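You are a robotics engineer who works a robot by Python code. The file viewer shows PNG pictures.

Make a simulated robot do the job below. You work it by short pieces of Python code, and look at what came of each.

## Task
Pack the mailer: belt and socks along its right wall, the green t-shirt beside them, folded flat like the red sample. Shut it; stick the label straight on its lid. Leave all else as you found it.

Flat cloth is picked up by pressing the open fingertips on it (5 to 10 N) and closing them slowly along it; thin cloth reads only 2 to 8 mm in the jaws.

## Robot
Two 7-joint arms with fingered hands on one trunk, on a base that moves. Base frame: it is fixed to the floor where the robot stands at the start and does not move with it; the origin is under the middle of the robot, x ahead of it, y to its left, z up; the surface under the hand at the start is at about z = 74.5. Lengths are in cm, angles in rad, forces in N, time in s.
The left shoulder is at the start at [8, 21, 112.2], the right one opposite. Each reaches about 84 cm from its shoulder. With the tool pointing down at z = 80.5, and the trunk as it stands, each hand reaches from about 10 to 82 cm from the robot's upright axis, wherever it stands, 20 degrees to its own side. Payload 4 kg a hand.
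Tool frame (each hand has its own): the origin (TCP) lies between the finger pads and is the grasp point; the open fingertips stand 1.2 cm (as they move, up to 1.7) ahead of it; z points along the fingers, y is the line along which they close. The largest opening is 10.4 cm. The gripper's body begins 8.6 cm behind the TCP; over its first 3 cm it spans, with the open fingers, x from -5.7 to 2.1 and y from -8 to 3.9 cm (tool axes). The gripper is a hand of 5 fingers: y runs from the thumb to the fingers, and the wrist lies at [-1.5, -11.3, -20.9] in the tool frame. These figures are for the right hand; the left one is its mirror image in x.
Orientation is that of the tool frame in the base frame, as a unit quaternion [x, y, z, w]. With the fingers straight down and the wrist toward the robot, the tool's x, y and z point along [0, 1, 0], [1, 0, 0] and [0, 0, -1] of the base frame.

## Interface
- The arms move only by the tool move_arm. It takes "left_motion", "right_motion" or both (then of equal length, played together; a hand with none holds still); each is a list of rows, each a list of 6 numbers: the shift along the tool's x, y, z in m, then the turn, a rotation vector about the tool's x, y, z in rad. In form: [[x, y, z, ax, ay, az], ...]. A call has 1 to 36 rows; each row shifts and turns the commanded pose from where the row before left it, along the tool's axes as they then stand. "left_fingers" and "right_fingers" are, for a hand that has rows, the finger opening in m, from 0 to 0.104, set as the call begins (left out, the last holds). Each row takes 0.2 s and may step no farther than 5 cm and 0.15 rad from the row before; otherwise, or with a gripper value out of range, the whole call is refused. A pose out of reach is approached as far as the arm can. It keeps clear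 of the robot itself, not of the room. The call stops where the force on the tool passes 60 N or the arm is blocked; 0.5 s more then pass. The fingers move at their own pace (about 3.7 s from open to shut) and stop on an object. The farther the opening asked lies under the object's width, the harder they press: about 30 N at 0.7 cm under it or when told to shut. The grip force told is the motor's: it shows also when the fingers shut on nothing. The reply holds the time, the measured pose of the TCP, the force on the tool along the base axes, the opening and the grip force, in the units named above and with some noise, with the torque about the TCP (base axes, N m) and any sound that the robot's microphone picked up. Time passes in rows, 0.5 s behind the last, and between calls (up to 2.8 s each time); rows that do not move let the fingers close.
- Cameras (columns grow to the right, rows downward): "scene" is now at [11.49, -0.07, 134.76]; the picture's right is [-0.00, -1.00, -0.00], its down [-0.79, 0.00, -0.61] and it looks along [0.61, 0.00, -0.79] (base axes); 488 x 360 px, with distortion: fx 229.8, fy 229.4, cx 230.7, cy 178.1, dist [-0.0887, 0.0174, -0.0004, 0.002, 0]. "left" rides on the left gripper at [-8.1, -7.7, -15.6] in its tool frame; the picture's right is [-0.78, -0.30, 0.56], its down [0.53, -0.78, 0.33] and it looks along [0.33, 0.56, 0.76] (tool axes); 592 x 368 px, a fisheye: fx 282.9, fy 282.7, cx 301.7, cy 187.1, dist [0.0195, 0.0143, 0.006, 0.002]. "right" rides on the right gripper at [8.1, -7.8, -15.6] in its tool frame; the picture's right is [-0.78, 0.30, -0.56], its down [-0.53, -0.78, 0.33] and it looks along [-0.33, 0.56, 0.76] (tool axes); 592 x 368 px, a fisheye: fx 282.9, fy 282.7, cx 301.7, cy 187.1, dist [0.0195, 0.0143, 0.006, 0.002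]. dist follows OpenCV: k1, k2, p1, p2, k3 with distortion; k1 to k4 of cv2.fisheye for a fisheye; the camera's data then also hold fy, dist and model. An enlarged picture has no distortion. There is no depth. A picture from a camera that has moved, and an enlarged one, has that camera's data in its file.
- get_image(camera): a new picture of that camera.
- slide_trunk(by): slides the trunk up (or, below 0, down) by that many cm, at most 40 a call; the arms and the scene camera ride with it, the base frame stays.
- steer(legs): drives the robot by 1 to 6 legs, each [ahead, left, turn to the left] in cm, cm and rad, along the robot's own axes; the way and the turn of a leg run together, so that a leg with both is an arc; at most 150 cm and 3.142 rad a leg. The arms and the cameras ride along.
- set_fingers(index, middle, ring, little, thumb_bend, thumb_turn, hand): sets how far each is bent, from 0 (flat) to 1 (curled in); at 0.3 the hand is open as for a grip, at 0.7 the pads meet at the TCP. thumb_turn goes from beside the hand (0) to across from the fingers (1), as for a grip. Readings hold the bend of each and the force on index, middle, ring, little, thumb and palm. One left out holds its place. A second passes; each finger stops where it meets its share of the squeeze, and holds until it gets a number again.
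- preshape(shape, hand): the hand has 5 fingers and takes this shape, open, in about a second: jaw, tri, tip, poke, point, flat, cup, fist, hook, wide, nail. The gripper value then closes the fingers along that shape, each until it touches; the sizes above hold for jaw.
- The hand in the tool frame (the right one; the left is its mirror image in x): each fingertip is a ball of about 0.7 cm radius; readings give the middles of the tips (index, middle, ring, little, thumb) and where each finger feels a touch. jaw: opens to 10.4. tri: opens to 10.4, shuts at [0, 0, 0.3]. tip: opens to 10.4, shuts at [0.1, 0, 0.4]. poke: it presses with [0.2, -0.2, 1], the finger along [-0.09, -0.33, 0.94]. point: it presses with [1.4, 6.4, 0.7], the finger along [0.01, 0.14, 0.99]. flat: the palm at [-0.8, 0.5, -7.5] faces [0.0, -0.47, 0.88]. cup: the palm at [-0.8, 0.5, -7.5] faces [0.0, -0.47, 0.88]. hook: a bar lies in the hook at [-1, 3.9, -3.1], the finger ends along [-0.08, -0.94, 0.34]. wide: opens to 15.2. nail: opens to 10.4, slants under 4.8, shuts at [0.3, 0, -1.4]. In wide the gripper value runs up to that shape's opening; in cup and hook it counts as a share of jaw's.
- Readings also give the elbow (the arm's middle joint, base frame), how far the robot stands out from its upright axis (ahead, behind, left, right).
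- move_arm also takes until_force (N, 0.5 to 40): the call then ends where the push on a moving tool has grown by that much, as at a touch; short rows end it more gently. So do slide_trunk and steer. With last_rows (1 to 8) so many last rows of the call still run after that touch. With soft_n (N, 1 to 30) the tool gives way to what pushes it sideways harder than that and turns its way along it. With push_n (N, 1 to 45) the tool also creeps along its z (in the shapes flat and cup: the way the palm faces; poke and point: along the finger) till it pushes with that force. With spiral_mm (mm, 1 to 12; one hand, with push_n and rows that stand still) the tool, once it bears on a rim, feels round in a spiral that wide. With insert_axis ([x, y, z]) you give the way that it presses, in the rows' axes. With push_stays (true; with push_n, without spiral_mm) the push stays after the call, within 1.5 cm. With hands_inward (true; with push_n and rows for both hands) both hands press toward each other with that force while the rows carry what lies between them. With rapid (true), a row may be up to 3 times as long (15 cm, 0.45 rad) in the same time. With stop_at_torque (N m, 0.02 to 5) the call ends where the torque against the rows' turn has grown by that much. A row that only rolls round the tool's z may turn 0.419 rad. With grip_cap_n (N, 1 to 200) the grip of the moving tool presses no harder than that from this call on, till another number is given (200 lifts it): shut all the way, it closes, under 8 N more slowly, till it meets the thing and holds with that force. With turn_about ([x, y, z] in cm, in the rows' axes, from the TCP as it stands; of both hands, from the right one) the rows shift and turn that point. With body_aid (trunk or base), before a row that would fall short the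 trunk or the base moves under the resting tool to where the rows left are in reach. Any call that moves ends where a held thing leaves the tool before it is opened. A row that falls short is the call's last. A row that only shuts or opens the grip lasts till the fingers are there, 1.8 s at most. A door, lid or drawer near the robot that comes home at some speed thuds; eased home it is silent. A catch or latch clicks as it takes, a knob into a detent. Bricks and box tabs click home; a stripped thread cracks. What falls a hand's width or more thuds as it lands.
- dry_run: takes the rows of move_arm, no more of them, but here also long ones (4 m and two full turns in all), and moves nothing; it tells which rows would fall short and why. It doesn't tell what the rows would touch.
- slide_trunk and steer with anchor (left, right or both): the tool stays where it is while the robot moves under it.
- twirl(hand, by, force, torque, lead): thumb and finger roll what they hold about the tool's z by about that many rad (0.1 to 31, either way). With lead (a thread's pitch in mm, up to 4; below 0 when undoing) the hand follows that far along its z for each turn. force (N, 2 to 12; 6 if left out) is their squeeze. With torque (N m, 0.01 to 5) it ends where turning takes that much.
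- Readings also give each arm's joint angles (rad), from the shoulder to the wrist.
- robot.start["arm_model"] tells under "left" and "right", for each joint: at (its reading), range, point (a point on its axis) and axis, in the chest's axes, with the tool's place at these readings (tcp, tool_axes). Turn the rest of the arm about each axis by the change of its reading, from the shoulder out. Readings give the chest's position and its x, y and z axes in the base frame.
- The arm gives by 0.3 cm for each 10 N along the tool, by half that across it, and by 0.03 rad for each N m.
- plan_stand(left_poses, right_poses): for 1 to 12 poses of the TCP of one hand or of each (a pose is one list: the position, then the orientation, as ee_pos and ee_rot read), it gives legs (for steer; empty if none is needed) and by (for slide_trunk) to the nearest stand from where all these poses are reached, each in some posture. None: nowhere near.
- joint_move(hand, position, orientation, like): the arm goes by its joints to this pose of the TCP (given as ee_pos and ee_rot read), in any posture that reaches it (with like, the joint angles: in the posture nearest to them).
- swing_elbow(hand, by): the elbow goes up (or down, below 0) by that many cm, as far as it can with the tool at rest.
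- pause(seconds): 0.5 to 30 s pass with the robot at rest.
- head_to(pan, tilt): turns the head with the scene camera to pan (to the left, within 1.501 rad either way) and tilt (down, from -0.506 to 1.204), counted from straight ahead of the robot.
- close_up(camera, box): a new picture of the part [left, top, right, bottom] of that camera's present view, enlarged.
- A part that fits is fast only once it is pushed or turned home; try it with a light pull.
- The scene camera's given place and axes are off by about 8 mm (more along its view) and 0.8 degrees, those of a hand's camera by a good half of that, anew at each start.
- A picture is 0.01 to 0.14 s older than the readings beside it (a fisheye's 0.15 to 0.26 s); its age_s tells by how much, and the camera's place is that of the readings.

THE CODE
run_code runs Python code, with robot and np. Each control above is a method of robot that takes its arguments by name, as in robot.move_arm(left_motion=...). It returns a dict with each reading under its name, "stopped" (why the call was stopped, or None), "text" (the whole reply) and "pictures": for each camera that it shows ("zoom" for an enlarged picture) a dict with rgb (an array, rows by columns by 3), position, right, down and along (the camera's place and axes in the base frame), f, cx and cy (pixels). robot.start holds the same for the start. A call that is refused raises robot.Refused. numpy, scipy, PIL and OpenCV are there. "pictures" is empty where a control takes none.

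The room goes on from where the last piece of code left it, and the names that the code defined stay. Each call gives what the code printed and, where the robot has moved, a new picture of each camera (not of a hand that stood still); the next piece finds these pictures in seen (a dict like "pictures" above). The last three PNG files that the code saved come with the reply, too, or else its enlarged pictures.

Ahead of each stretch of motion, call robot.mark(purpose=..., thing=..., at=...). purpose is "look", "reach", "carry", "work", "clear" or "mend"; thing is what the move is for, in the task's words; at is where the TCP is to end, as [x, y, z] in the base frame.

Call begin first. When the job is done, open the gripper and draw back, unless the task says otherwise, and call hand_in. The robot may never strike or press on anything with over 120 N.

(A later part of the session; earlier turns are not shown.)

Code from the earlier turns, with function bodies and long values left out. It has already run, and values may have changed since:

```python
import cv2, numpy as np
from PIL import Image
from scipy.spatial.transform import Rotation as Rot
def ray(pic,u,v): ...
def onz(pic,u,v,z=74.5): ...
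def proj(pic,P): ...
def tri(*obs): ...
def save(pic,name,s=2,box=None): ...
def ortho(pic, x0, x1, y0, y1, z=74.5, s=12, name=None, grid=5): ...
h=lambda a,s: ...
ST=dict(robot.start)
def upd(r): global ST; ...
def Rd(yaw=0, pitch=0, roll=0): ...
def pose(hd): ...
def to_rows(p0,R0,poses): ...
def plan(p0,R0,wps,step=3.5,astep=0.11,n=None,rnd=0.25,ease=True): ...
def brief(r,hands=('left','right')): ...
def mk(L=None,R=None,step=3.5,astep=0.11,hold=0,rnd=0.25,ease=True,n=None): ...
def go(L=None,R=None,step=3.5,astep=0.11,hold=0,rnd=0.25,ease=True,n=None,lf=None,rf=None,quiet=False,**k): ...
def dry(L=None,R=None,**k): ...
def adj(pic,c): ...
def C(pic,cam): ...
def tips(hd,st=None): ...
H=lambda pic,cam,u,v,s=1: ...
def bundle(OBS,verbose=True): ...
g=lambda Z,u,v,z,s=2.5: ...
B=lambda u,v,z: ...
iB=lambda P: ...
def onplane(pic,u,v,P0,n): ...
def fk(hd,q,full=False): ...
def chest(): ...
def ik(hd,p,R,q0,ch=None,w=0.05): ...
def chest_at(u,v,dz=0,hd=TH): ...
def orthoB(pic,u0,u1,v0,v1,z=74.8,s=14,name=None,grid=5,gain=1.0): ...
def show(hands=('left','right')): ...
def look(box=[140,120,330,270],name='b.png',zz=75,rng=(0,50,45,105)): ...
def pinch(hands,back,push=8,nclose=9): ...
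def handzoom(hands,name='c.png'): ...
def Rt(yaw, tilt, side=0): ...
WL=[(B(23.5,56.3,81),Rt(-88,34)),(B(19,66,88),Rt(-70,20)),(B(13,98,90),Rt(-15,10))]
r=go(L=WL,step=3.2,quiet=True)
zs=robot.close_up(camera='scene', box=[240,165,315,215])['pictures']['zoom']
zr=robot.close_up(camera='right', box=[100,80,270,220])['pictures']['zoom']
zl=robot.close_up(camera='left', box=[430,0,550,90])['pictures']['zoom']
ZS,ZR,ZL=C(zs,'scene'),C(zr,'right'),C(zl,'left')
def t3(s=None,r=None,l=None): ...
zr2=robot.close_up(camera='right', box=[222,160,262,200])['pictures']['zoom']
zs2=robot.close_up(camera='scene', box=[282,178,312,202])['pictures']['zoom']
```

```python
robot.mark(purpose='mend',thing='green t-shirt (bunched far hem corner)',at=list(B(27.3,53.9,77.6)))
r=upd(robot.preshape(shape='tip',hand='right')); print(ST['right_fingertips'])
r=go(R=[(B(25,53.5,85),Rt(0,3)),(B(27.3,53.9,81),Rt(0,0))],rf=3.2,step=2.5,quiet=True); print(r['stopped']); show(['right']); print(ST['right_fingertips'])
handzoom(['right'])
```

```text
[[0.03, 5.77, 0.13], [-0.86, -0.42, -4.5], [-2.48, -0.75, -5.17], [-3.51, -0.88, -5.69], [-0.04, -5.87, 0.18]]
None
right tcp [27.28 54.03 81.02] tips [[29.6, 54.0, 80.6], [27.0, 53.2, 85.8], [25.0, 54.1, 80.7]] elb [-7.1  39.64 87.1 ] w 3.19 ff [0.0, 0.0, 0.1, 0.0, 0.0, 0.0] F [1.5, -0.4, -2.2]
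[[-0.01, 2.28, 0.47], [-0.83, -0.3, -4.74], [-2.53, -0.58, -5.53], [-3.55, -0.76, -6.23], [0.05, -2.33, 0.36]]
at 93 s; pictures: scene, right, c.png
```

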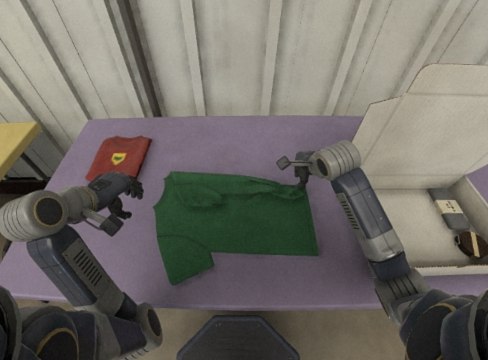

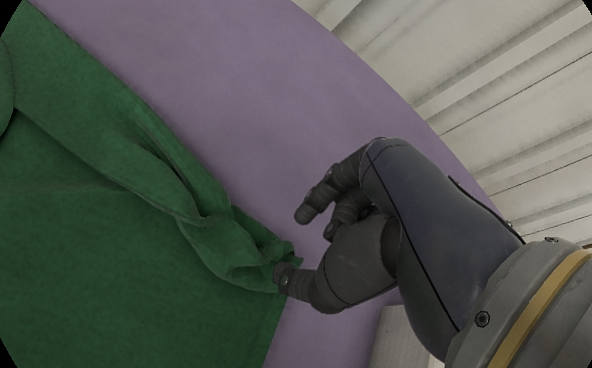

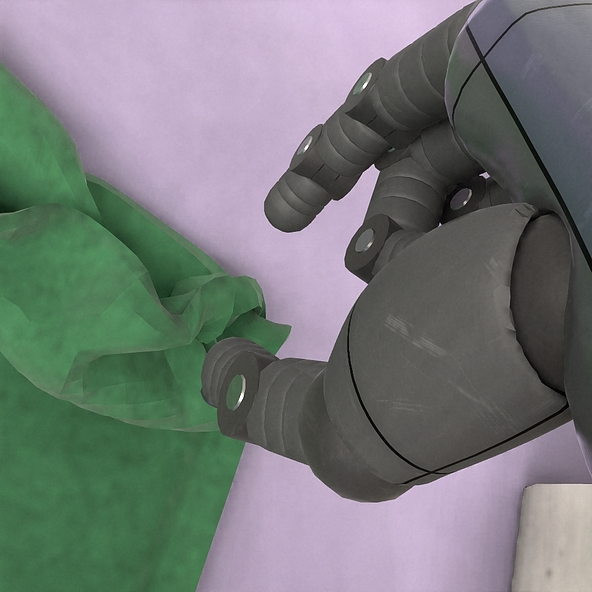

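```python
zc=C(robot.close_up(camera='right', box=[210,150,400,330])['pictures']['zoom'],'right')
print('F',iB(tri((zc,196,343),(ZR,h(950,2),h(718,2)))[0]),'A',iB(tri((zc,222,277),(ZR,h(985,2),h(671,2)))[0]))
r=go(R=[(B(27.2,54.0,77.5),Rt(0,0))],step=1.2,quiet=True)
r=upd(robot.move_arm(right_motion=[[0]*6]*3,right_fingers=0,grip_cap_n=40)); show(['right']); print(ST['right_fingertips'],ST['right_gripper_force'])
handzoom(['right'])
```

```text
F [25.99 54.07 78.08] A [28.1  53.89 77.8 ]
right tcp [27.22 53.98 77.48] tips [[27.7, 54.1, 77.0], [26.9, 53.1, 83.1], [26.6, 53.9, 77.2]] elb [-8.86 40.7  85.9 ] w 0.0 ff [0.0, 0.0, 0.1, 0.0, 0.0, 0.0] F [1.0, 0.4, -0.5]
[[0.17, 0.45, 0.43], [-0.91, -0.33, -5.64], [-2.5, -0.71, -6.47], [-3.76, -0.73, -6.92], [-0.04, -0.63, 0.29]] 30.6
at 97 s; pictures: scene, right, c.png
```

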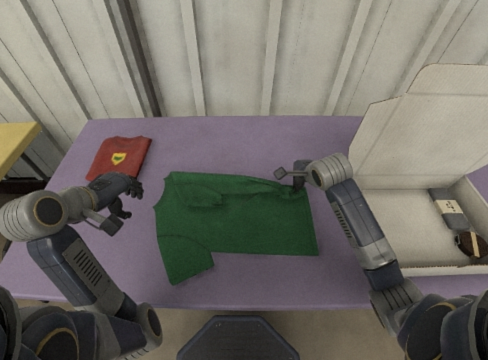

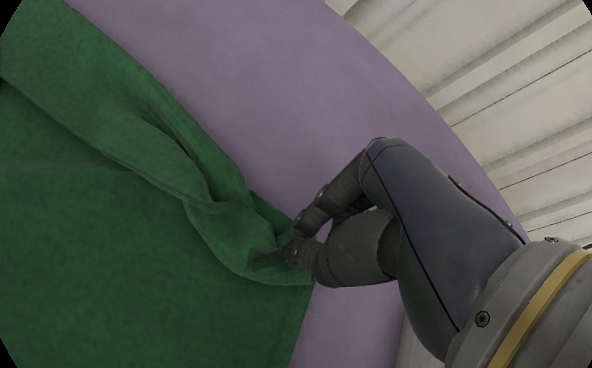

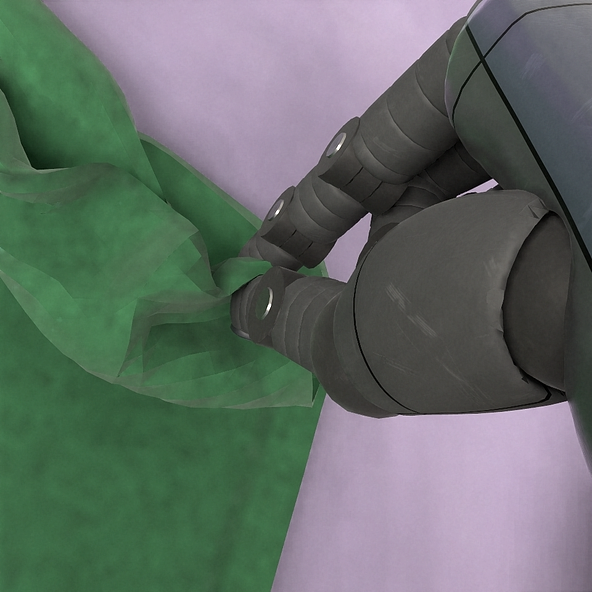

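```python
robot.mark(purpose='mend',thing='green t-shirt (draw the pleat out)',at=list(B(38.5,53,81.5)))
r=go(R=[(B(30,53.6,80.5),Rt(0,-3)),(B(38.5,53,81.5),Rt(0,-12))],step=1.5,quiet=True); print(r['stopped']); show(['right'])
Zs=look()
zr=robot.close_up(camera='right', box=[100,90,380,368])['pictures']['zoom']; save(np.clip(zr['rgb']*1.6,0,255),'c.png',1.6)
```

```text
None
right tcp [38.53 53.06 81.54] tips [[38.9, 53.2, 81.0], [39.5, 52.2, 87.2], [38.0, 52.9, 81.3]] elb [ 4.63 41.21 96.  ] w 0.0 ff [0.0, 0.0, 0.0, 0.0, 0.0, 0.1] F [0.7, 0.0, -1.4]
at 100 s; pictures: scene, right, b.png, a.png, c.png
```

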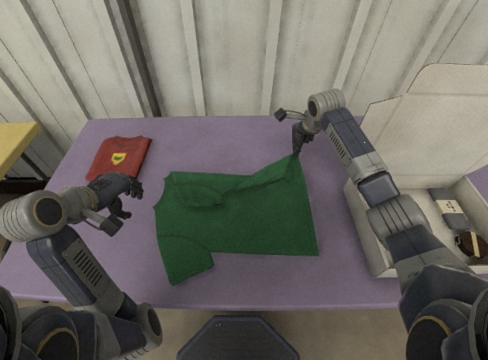

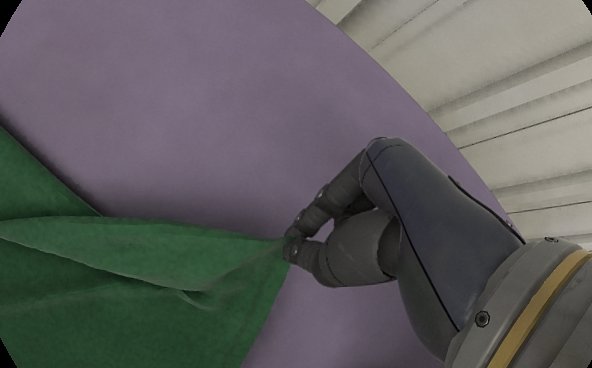

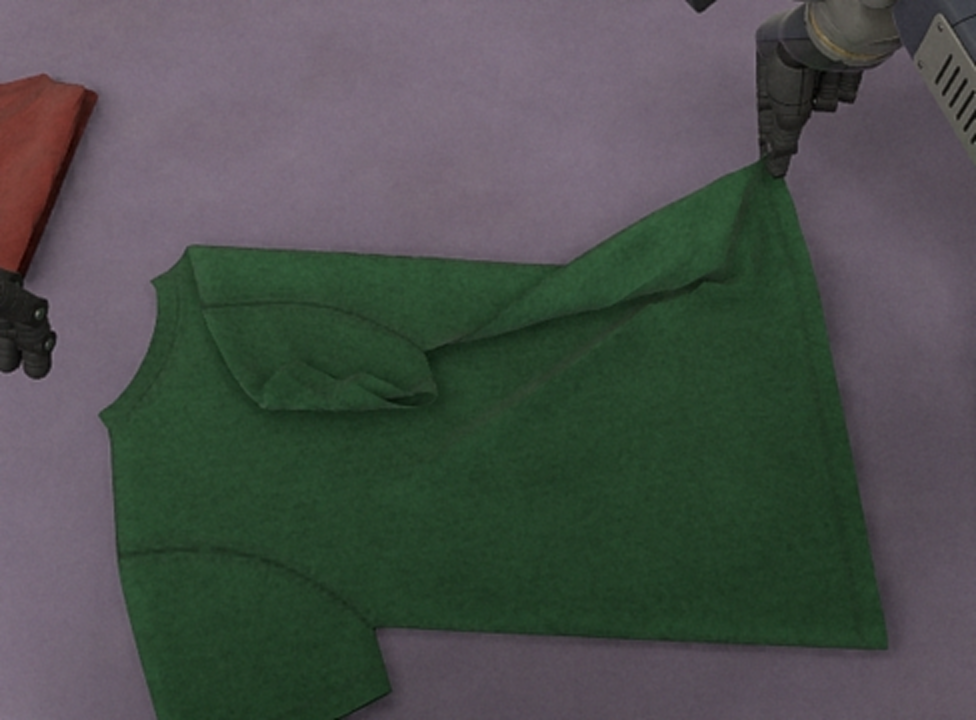

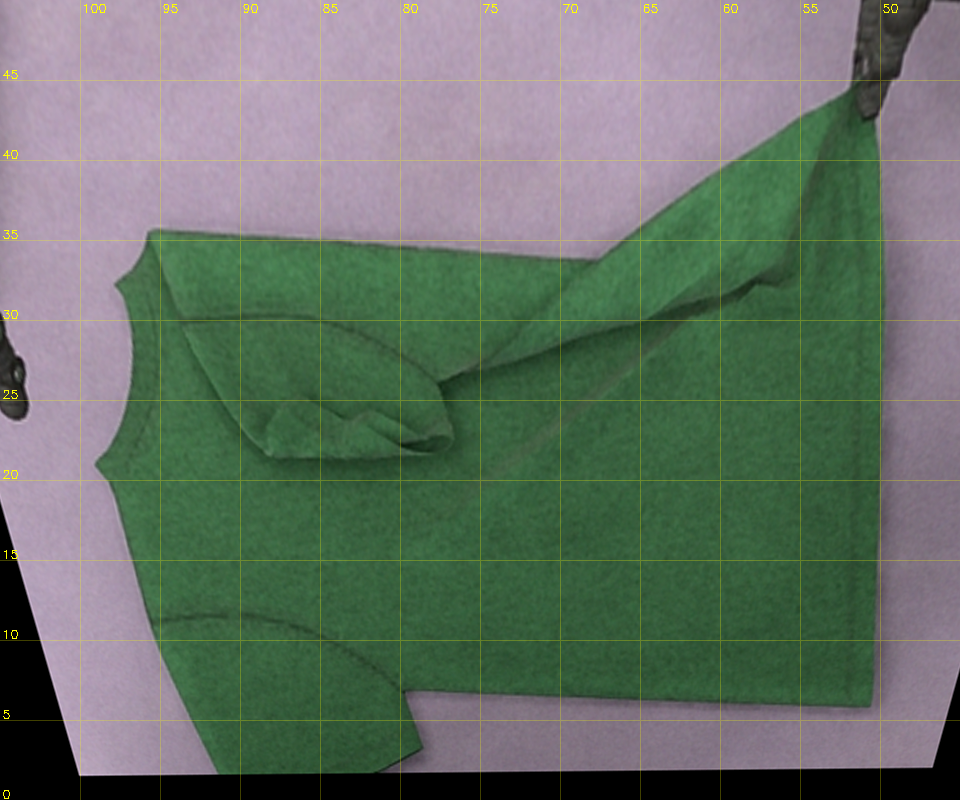

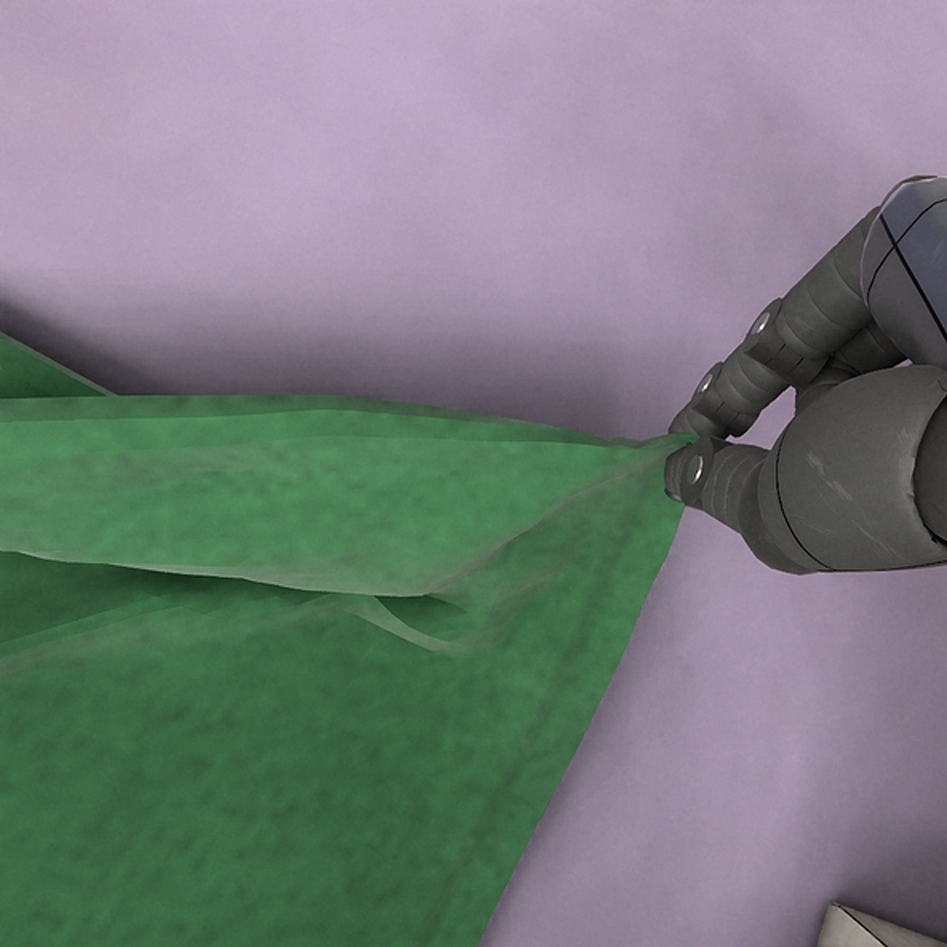

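```python
robot.mark(purpose='work',thing='green t-shirt (fold the far hem corner in)',at=list(B(25.3,50.8,77)))
WR=[(B(35,52,81.8),Rt(0,0)),(B(31,51.2,81.6),Rt(0,14)),(B(27.5,50.8,80),Rt(0,28)),(B(25.6,50.8,78),Rt(0,36))]
dry(R=WR)
r=go(R=WR,step=1.5,astep=0.08,quiet=True); print(r['stopped']); show(['right'])
Zs=look()
zr=robot.close_up(camera='right', box=[0,70,380,368])['pictures']['zoom']; save(np.clip(zr['rgb']*1.6,0,255),'c.png',1.6)
```

```text
every row is in reach
right fingertips at the last pose, as now bent (base frame): [[86.0, 30.1, 77.9], [81.7, 29.9, 82.5], [80.7, 28.5, 83.0], [80.1, 27.4, 83.4], [85.2, 30.0, 77.4]]
None
right tcp [25.56 50.83 78.01] tips [[26.2, 51.0, 77.9], [22.0, 50.0, 82.5], [25.3, 50.7, 77.4]] elb [-24.01  59.56  83.7 ] w 0.0 ff [0.1, 0.0, 0.0, 0.0, 0.0, 0.0] F [1.5, -0.2, -2.9]
at 102 s; pictures: scene, right, b.png, a.png, c.png
```

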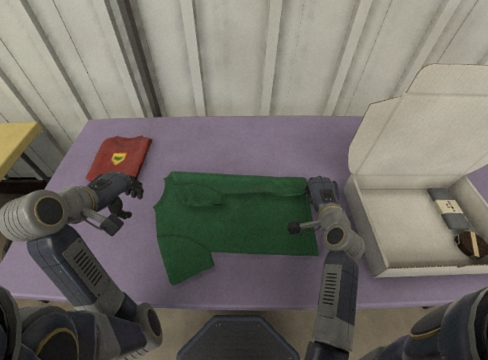

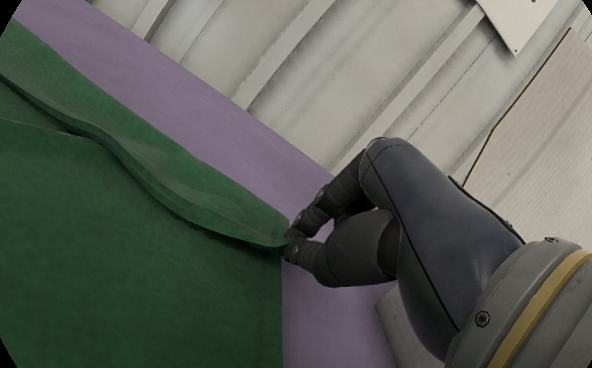

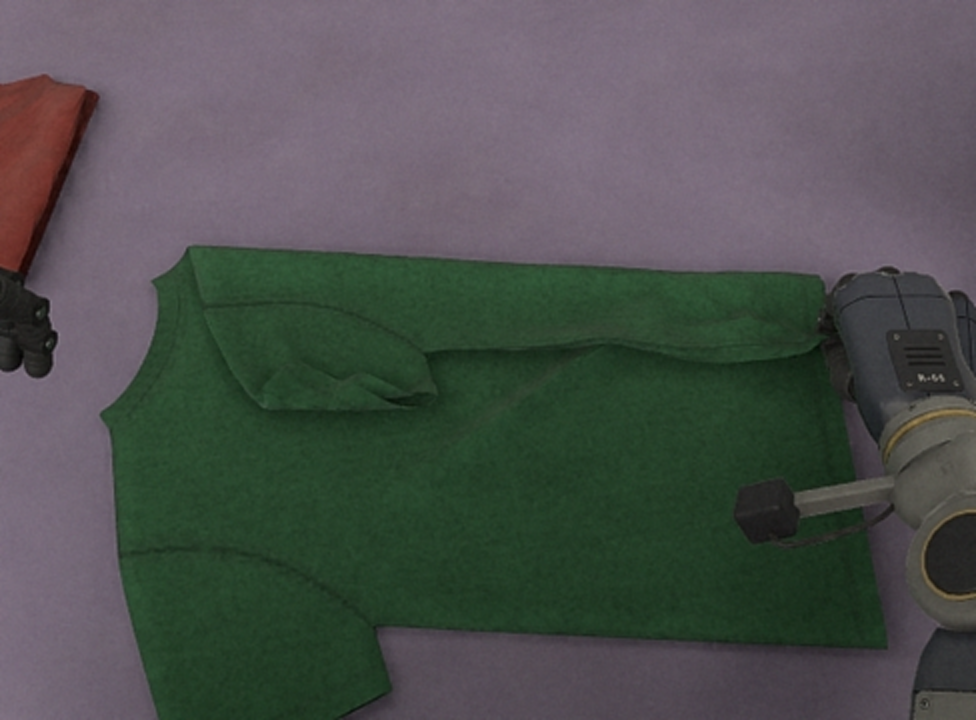

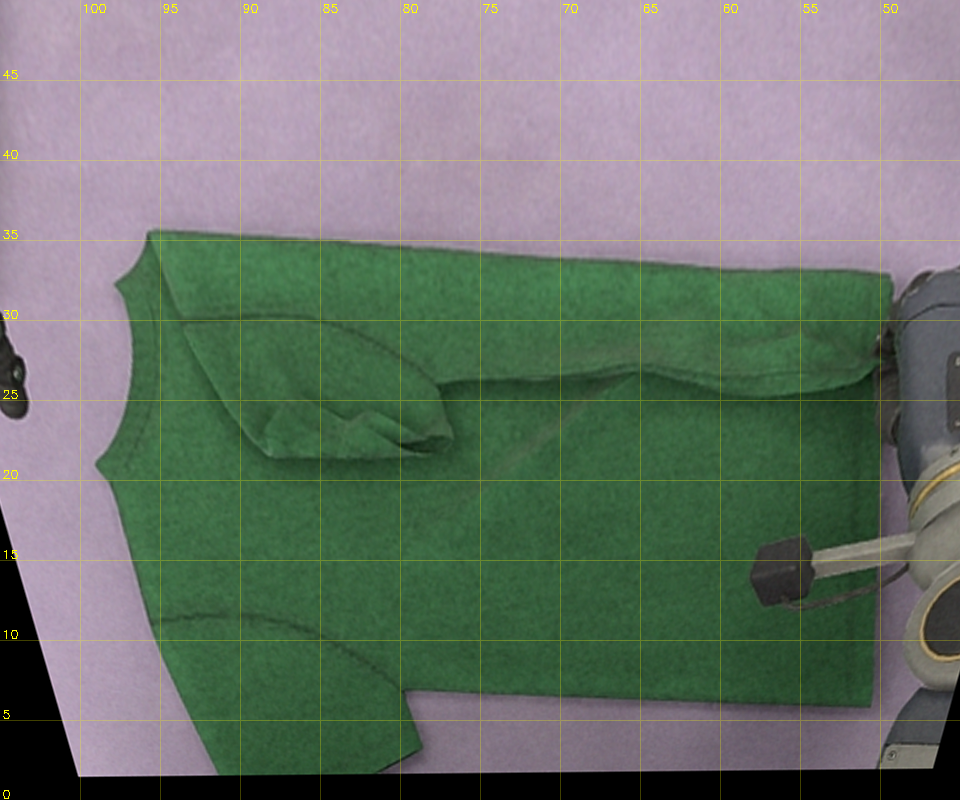

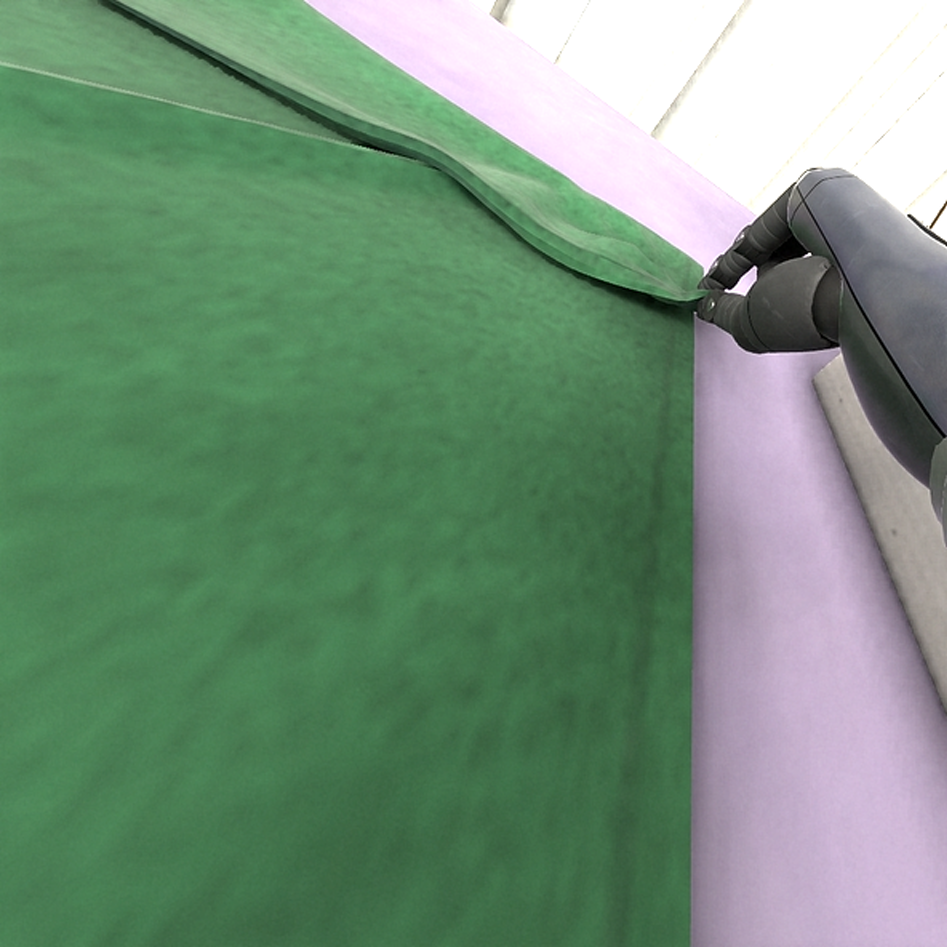

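```python
r=go(R=[(B(24.7,50.3,76.8),Rt(0,36))],step=0.9,quiet=True)
robot.mark(purpose='clear',thing='green t-shirt (far hem corner)',at=list(B(14,50,86)))
r=go(R=[(B(24.5,50.3,77.3),Rt(0,36))],rf=2.2,n=2,hold=1,quiet=True)
r=go(R=[(B(21.5,50,78.5),Rt(0,36)),(B(17,50,86),Rt(0,18))],step=2.2,quiet=True); print(r['stopped']); show(['right'])
Zs=look(box=[130,150,340,305],rng=(-8,42,45,105))
zl=robot.close_up(camera='left', box=[360,80,480,190])['pictures']['zoom']; save(np.clip(zl['rgb']*1.6,0,255),'c.png',1.6)
```

```text
None
right tcp [16.96 49.98 86.04] tips [[18.8, 50.0, 86.2], [15.1, 49.1, 90.4], [15.3, 50.0, 85.1]] elb [-21.8   55.43  82.5 ] w 2.35 ff [0.0, 0.0, 0.0, 0.1, 0.0, 0.0] F [-0.5, -0.8, -2.6]
at 106 s; pictures: scene, right, b.png, a.png, c.png
```

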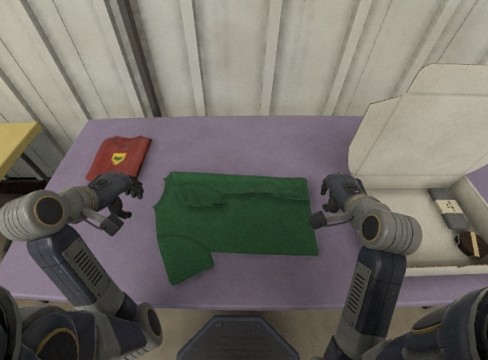

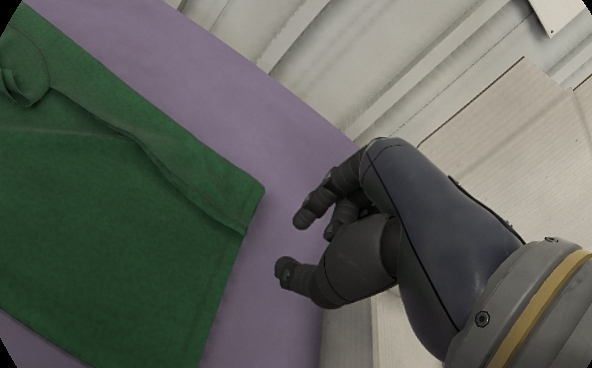

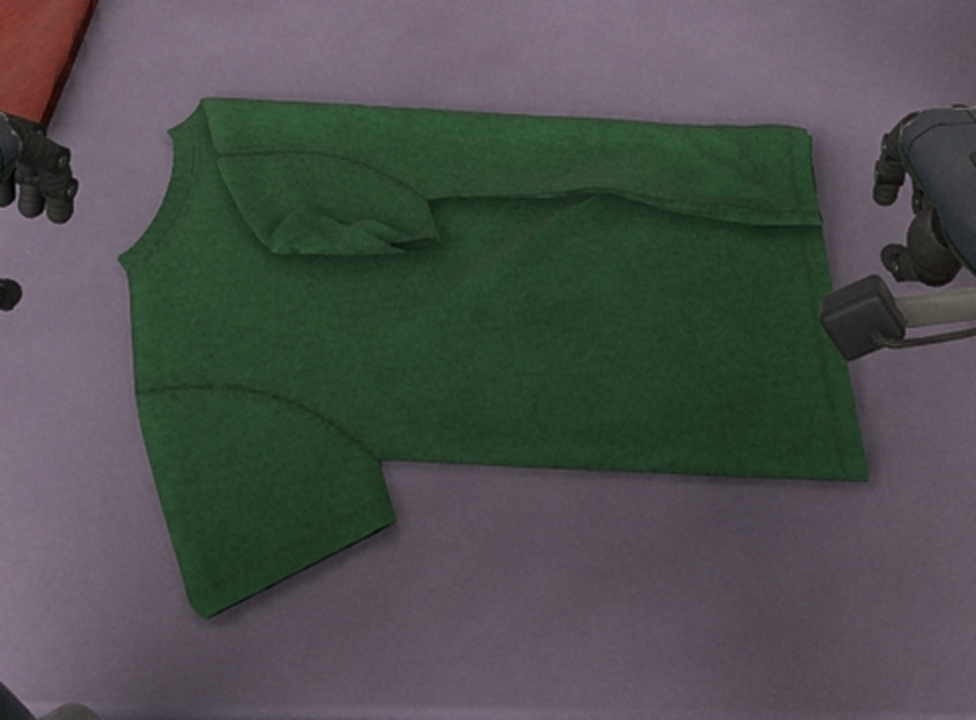

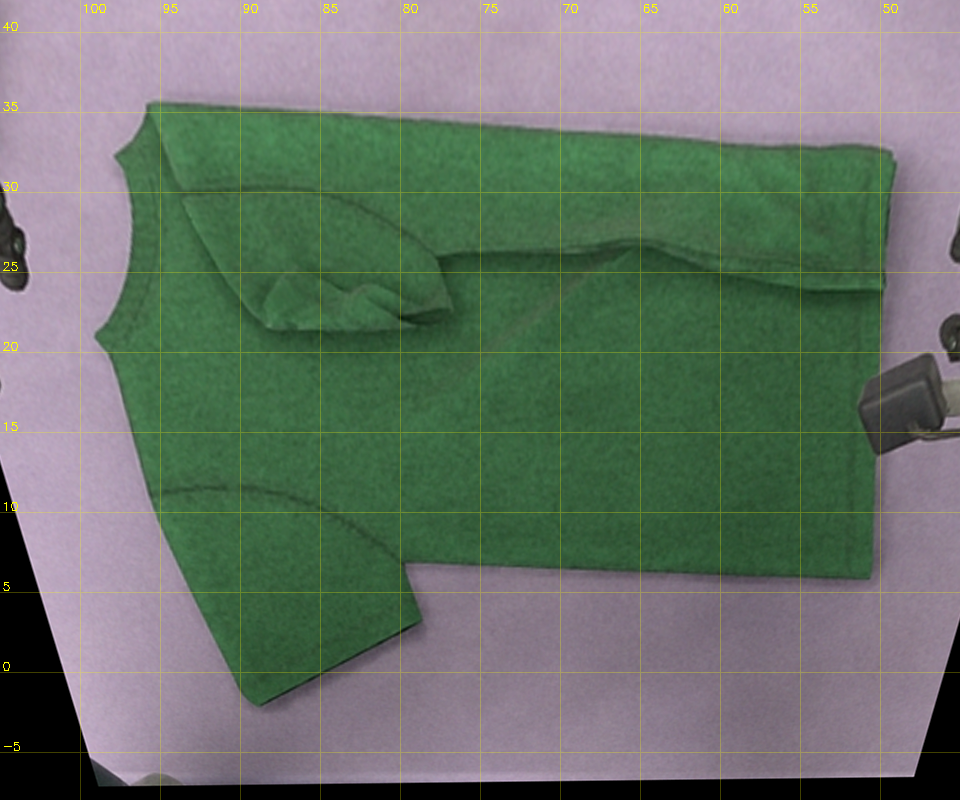

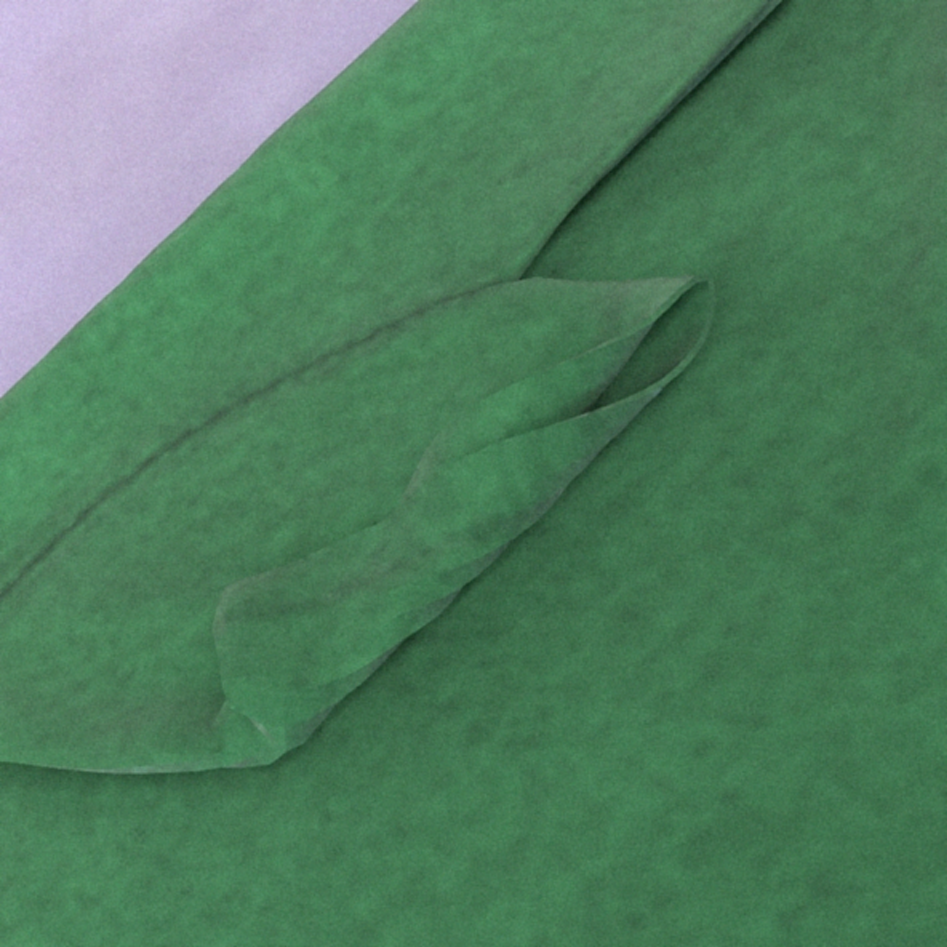

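```python
S14=dict(seen); R14=C(S14['right'],'right'); L14=C(robot.get_image(camera='left')['pictures']['left'],'left'); ZL=C(zl,'left')
for n,s_,l_ in (('eartip',(303,208),(228,588)),('earmid',(372,220),(440,425)),('cufflow',(439,238),(696,280)),('ridgeL',(272,252),(270,763)),('armpit',(427,200),(522,277))):
    P,e=tri((Zs,h(s_[0],2),h(s_[1],2)),(ZL,h(l_[0],1.6),h(l_[1],1.6))); print(n,iB(P),e)
orthoB(L14,-8,40,70,104,z=74.8,s=20,grid=2,gain=1.6,name='a.png')
print(iB(onz(Zs,h(868,2),h(481,2),74.8)),iB(onz(Zs,h(205,2),h(617,2),74.8)))
for dz in (0,5,10,15):
    out=[]
    for hd,u,v,z,R in (('left',0,88,75.8,Rt(-17,0)),('left',16,87,91,Rt(-8,-10)),('left',26,86,87,Rt(0,-22)),('left',32.5,86,78,Rt(0,-35)),('right',7.3,52,75.8,Rt(45,0)),('right',14,52,81.5,Rt(20,-12)),('right',20.8,51,77,Rt(5,-35))):
        q,e,pts=ik(hd,B(u,v,z),R,np.array([0.3,0.4,-0.3,1.9,0.2,-1.7,0]),chest_at(-26.1,72.8,dz)); out.append('%.1f/%.0f,%.0f,%.0f j6=%.1f'%(e,*iB(pts[3]),q[5]))
    print(dz,out)
```

```text
eartip [24.35 86.35 76.57] [0.17, 0.17]
earmid [23.77 81.5  76.14] [0.27, 0.27]
cufflow [22.71 76.76 75.35] [0.19, 0.19]
ridgeL [21.51 88.35 75.34] [0.18, 0.18]
armpit [26.07 77.75 75.07] [0.16, 0.16]
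[ 5.91 50.56 74.8 ] [-2.   88.96 74.8 ]
0 ['0.0/-40,92,91 j6=-1.1', '0.0/-2,107,91 j6=-2.0', '0.0/2,95,91 j6=-2.0', '0.0/6,94,95 j6=-1.7', '0.0/-24,54,83 j6=-1.7', '0.0/-13,49,83 j6=-1.9', '0.0/-3,47,87 j6=-1.9']
5 ['0.0/-40,92,97 j6=-0.9', '0.0/-8,96,89 j6=-2.0', '0.0/-0,96,93 j6=-1.9', '0.0/6,94,99 j6=-1.5', '0.0/-26,55,88 j6=-1.5', '0.0/-16,50,87 j6=-1.7', '0.0/-5,47,91 j6=-1.8']
10 ['0.0/-40,93,101 j6=-0.7', '0.0/-12,96,93 j6=-1.8', '0.0/-2,96,97 j6=-1.7', '0.0/6,93,104 j6=-1.4', '0.0/-27,56,94 j6=-1.4', '0.0/-19,52,92 j6=-1.5', '0.0/-6,48,95 j6=-1.7']
15 ['0.0/-39,94,105 j6=-0.6', '0.0/-16,95,97 j6=-1.6', '0.0/-4,96,101 j6=-1.6', '0.0/7,92,111 j6=-1.1', '0.0/-27,56,99 j6=-1.3', '0.0/-20,52,97 j6=-1.4', '0.0/-6,48,100 j6=-1.5']
at 106 s; pictures: a.png
```

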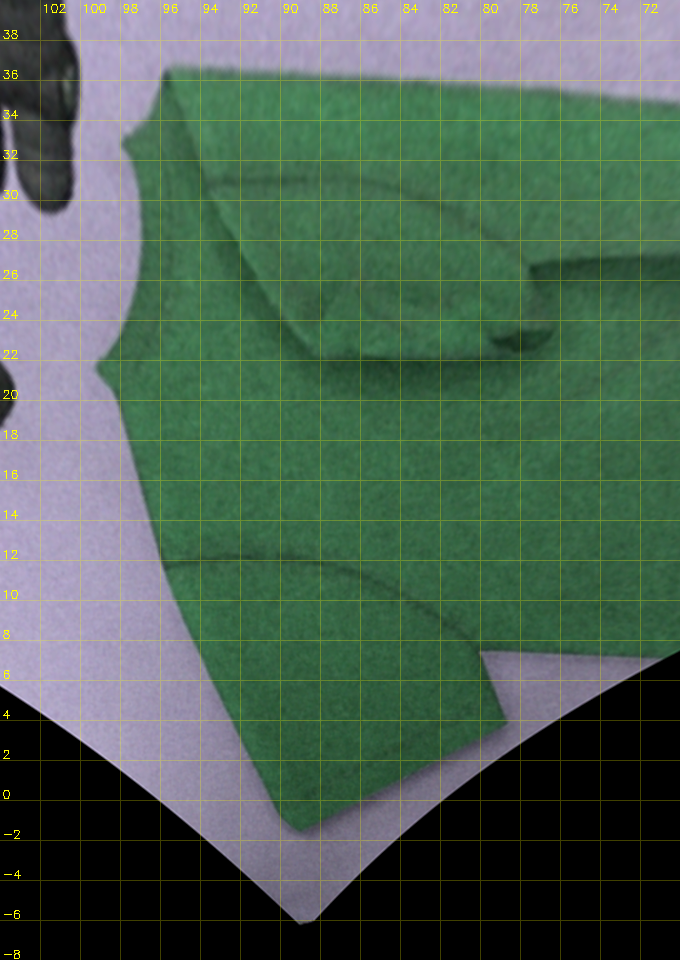

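```python
def at(P,R,off): return np.array(P)-R.apply(off)
robot.mark(purpose='work',thing='green t-shirt (smooth the far cuff)',at=list(B(14,86,78)))
r=upd(robot.slide_trunk(by=8))
r=upd(robot.preshape(shape='tip',hand='left'))
Ri=Rt(0,-18); off=np.array([0,4.2,0.4])
WL=[(at(B(27.5,87,83),Ri,off),Ri),(at(B(27.8,85.6,78),Ri,off),Ri),(at(B(27.3,85.5,76.2),Ri,off),Ri)]
dry(L=WL)
r=go(L=WL,lf=7,step=2.6,rnd=0.2,quiet=True); print(r['stopped']); show(['left']); print(ST['left_fingertips'])
handzoom(['left'])
```

```text
every row is in reach
left fingertips at the last pose, as now bent (base frame): [[96.0, 63.2, 75.9], [91.7, 65.1, 82.3], [91.8, 66.7, 82.9], [92.3, 67.8, 83.7], [85.0, 65.6, 79.6]]
None
left tcp [23.44 85.44 77.83] tips [[27.3, 85.4, 76.1], [24.5, 86.4, 82.5], [19.3, 85.5, 78.9]] elb [-9.38 90.78 91.7 ] w 7.08 ff [0.0, 0.0, 0.1, 0.0, 0.0, 0.0] F [-1.8, 1.2, 0.8]
[[-0.02, 4.15, 0.44], [1.0, -0.42, -4.74], [2.53, -0.71, -5.51], [3.58, -0.75, -6.22], [0.03, -4.29, 0.31]]
at 112 s; pictures: scene, right, left, c.png
```

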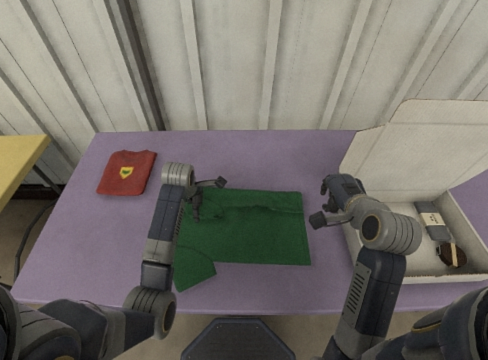

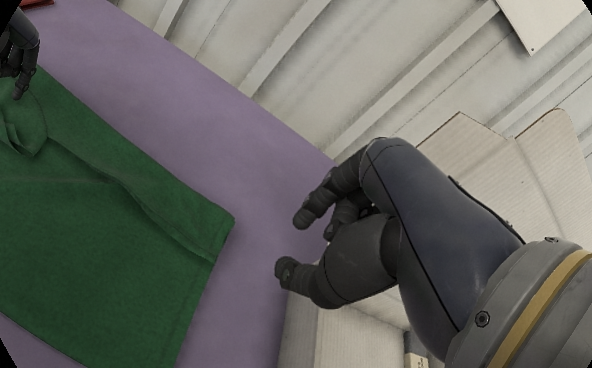

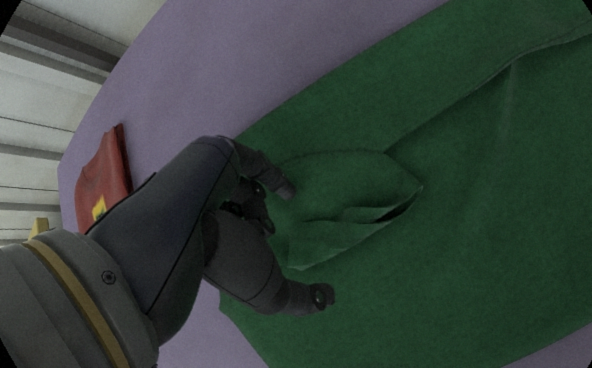

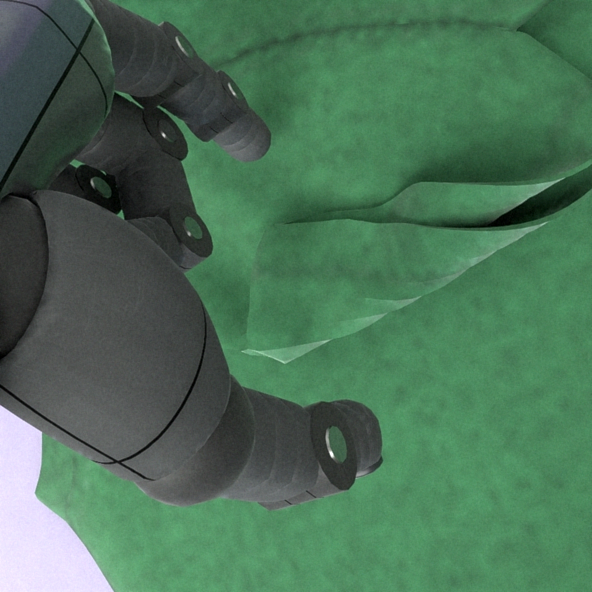

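```python
r=go(L=[(at(B(21.5,85.3,76.2),Ri,off),Ri),(at(B(16.5,85.3,76.3),Ri,off),Ri),(at(B(15,85.5,78.5),Ri,off),Ri)],step=1.4,rnd=0.15,quiet=True)
RLp=Rt(-17,1.5); RRp=Rt(45,0)*Rot.from_rotvec([np.radians(-0),0,0])
def RtY(yaw,p): return Rd(-12+yaw,p)
RLp=RtY(-17,1.5); RRp=RtY(45,1.5)
robot.mark(purpose='reach',thing='green t-shirt (near sleeve and hem corner)',at=list(B(0.3,88.4,75.9)))
WL=[(B(5,87.5,82),Rt(-10,-6)),(B(0.3,88.4,78.5),RLp)]; WR=[(B(10,52,86),RtY(32,6)),(B(7.4,52.1,78.5),RRp)]
dry(L=WL,R=WR)
r=go(L=WL,R=WR,lf=3.2,rf=3.2,step=2.8,quiet=True); print(r['stopped']); show()
Zs=look(box=[130,160,340,315],rng=(-8,42,45,105))
a=orthoB(C(robot.get_image(camera='left')['pictures']['left'],'left'),-6,10,80,96,s=32,grid=2,gain=1.6); b=orthoB(C(robot.get_image(camera='right')['pictures']['right'],'right'),0,16,45,61,s=32,grid=2,gain=1.6)
Image.fromarray(np.hstack([a,b])).save('c.png')
```

```text
every row is in reach
left fingertips at the last pose, as now bent (base frame): [[72.1, 70.1, 78.2], [68.5, 73.2, 83.2], [68.9, 74.7, 84.0], [69.4, 75.7, 84.7], [64.7, 74.2, 78.1]]
right fingertips at the last pose, as now bent (base frame): [[69.3, 36.0, 78.1], [67.9, 34.0, 83.1], [68.5, 32.5, 83.9], [69.0, 31.4, 84.6], [66.2, 34.0, 78.1]]
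None
left tcp [ 0.22 88.44 78.54] tips [[2.4, 87.8, 78.2], [-0.0, 89.6, 83.3], [-2.1, 89.2, 78.1]] elb [-39.67 101.52 100.1 ] w 3.07 ff [0.1, 0.1, 0.0, 0.0, 0.1, 0.1] F [-2.7, -0.3, 1.5]
right tcp [ 7.32 52.11 78.5 ] tips [[8.9, 53.8, 78.1], [7.6, 51.1, 83.2], [5.6, 50.5, 78.2]] elb [-23.25  60.33  91.8 ] w 3.22 ff [0.1, 0.1, 0.0, 0.0, 0.0, 0.0] F [0.1, 0.4, 0.9]
at 117 s; pictures: scene, right, left, b.png, a.png, c.png
```

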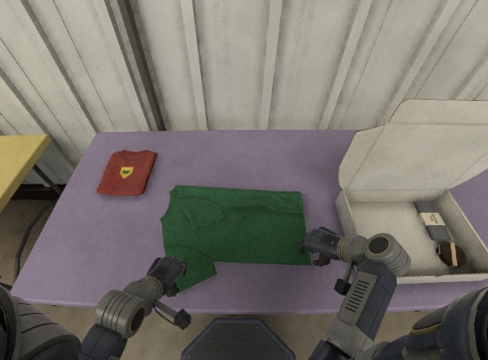

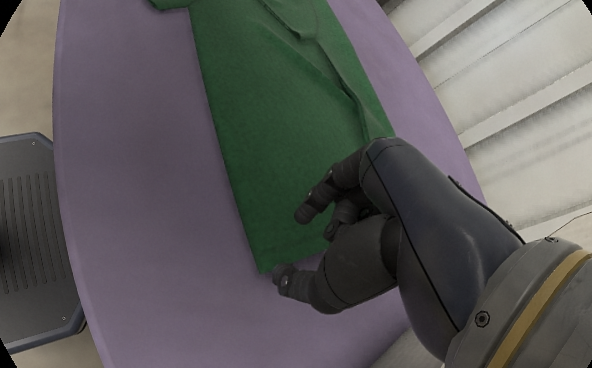

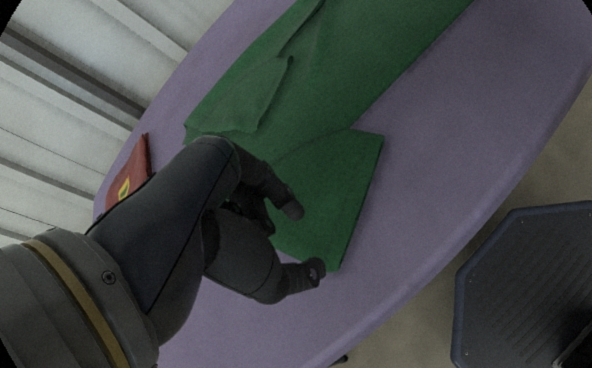

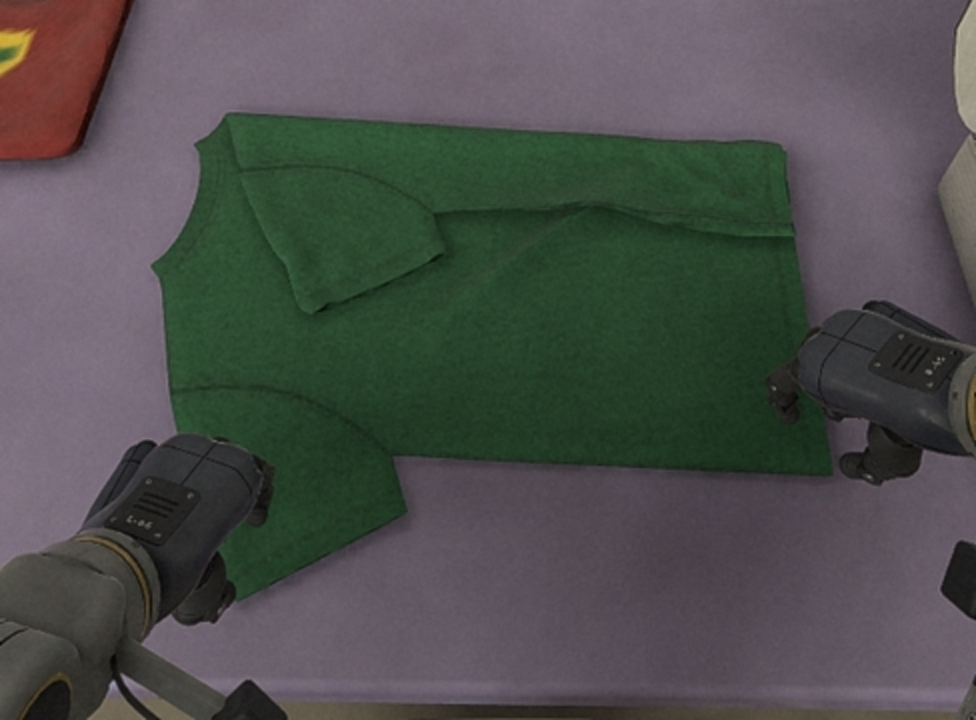

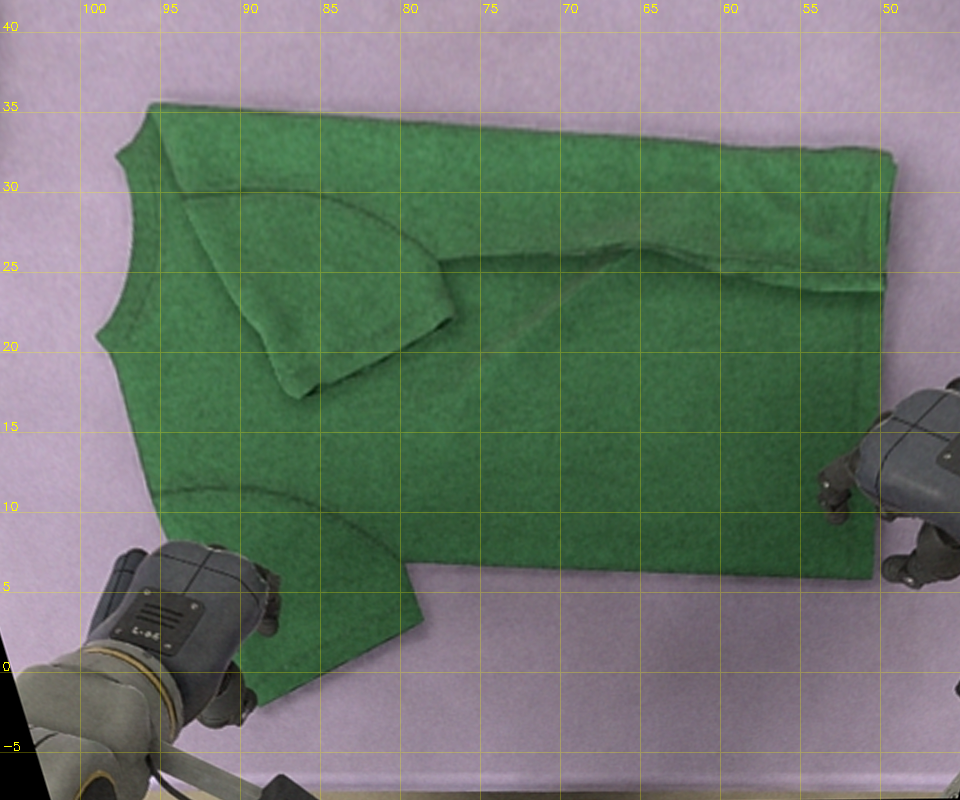

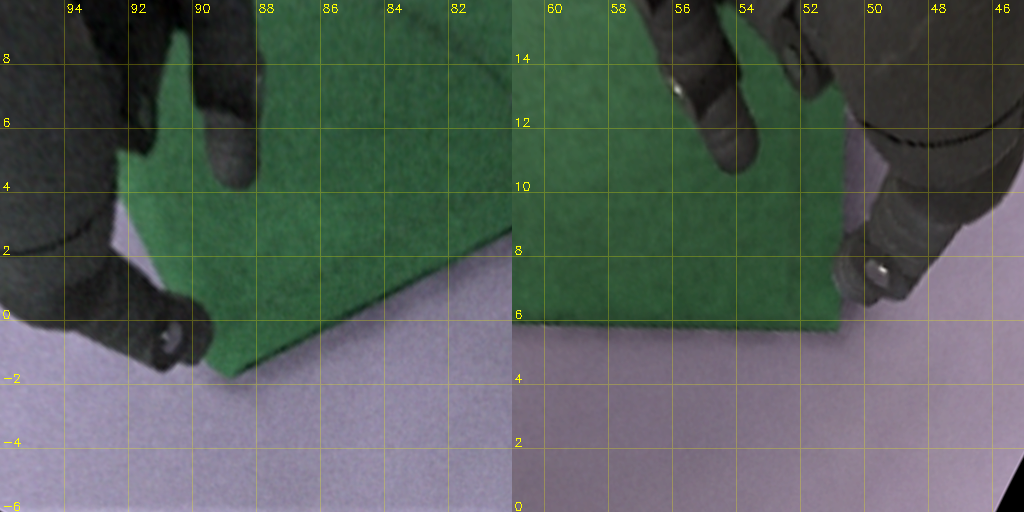

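```python
r=go(L=[(B(0.65,88.35,76.2),RLp)],R=[(B(7.6,52.55,76.2),RRp)],step=1.0,quiet=True)
robot.mark(purpose='work',thing='green t-shirt (pinch the near corners)',at=list(B(2.1,87.9,75.9)))
r=pinch(['left','right'],{'left':-1.6,'right':-1.6},push=7,nclose=6)
print(ST['left_fingertips'],ST['right_fingertips'])
handzoom(['left','right'])
```

```text
left tcp [ 0.68 88.38 75.81] tips [[2.9, 87.7, 75.5], [0.4, 89.5, 80.5], [-1.6, 89.1, 75.4]] elb [-39.   101.25  99.4 ] w 3.13 ff [0.0, 0.1, 0.1, 0.0, 0.0, 0.1] F [-1.8, -1.1, 6.6]
right tcp [ 7.64 52.46 75.75] tips [[9.2, 54.1, 75.4], [7.9, 51.5, 80.4], [5.9, 50.8, 75.4]] elb [-23.57  60.88  92.  ] w 3.28 ff [0.1, 0.0, 0.1, 0.1, 4.4, 0.1] F [0.3, 1.8, 7.7]
None
left tcp [ 2.23 87.84 75.83] tips [[2.5, 87.5, 75.5], [2.1, 88.8, 80.9], [1.4, 88.1, 75.4]] elb [-37.57 100.74  97.9 ] w 0.0 ff [0.0, 0.0, 0.0, 0.0, 0.0, 0.1] F [-2.8, -1.7, 6.8]
right tcp [ 8.78 53.6  75.79] tips [[8.8, 53.9, 75.4], [9.1, 52.6, 80.9], [8.0, 52.9, 75.4]] elb [-23.6   60.06  91.8 ] w 0.0 ff [0.0, 0.0, 0.0, 0.0, 4.7, 0.0] F [-1.0, -1.8, 6.8]
[[-0.22, 0.35, 0.37], [0.91, -0.3, -5.08], [2.53, -0.68, -5.84], [3.58, -0.88, -6.55], [-0.01, -0.84, 0.36]] [[0.19, 0.23, 0.36], [-0.93, -0.32, -5.1], [-2.49, -0.72, -5.71], [-3.57, -0.63, -6.46], [0.02, -1.03, 0.38]]
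at 122 s; pictures: scene, right, left, c.png
```

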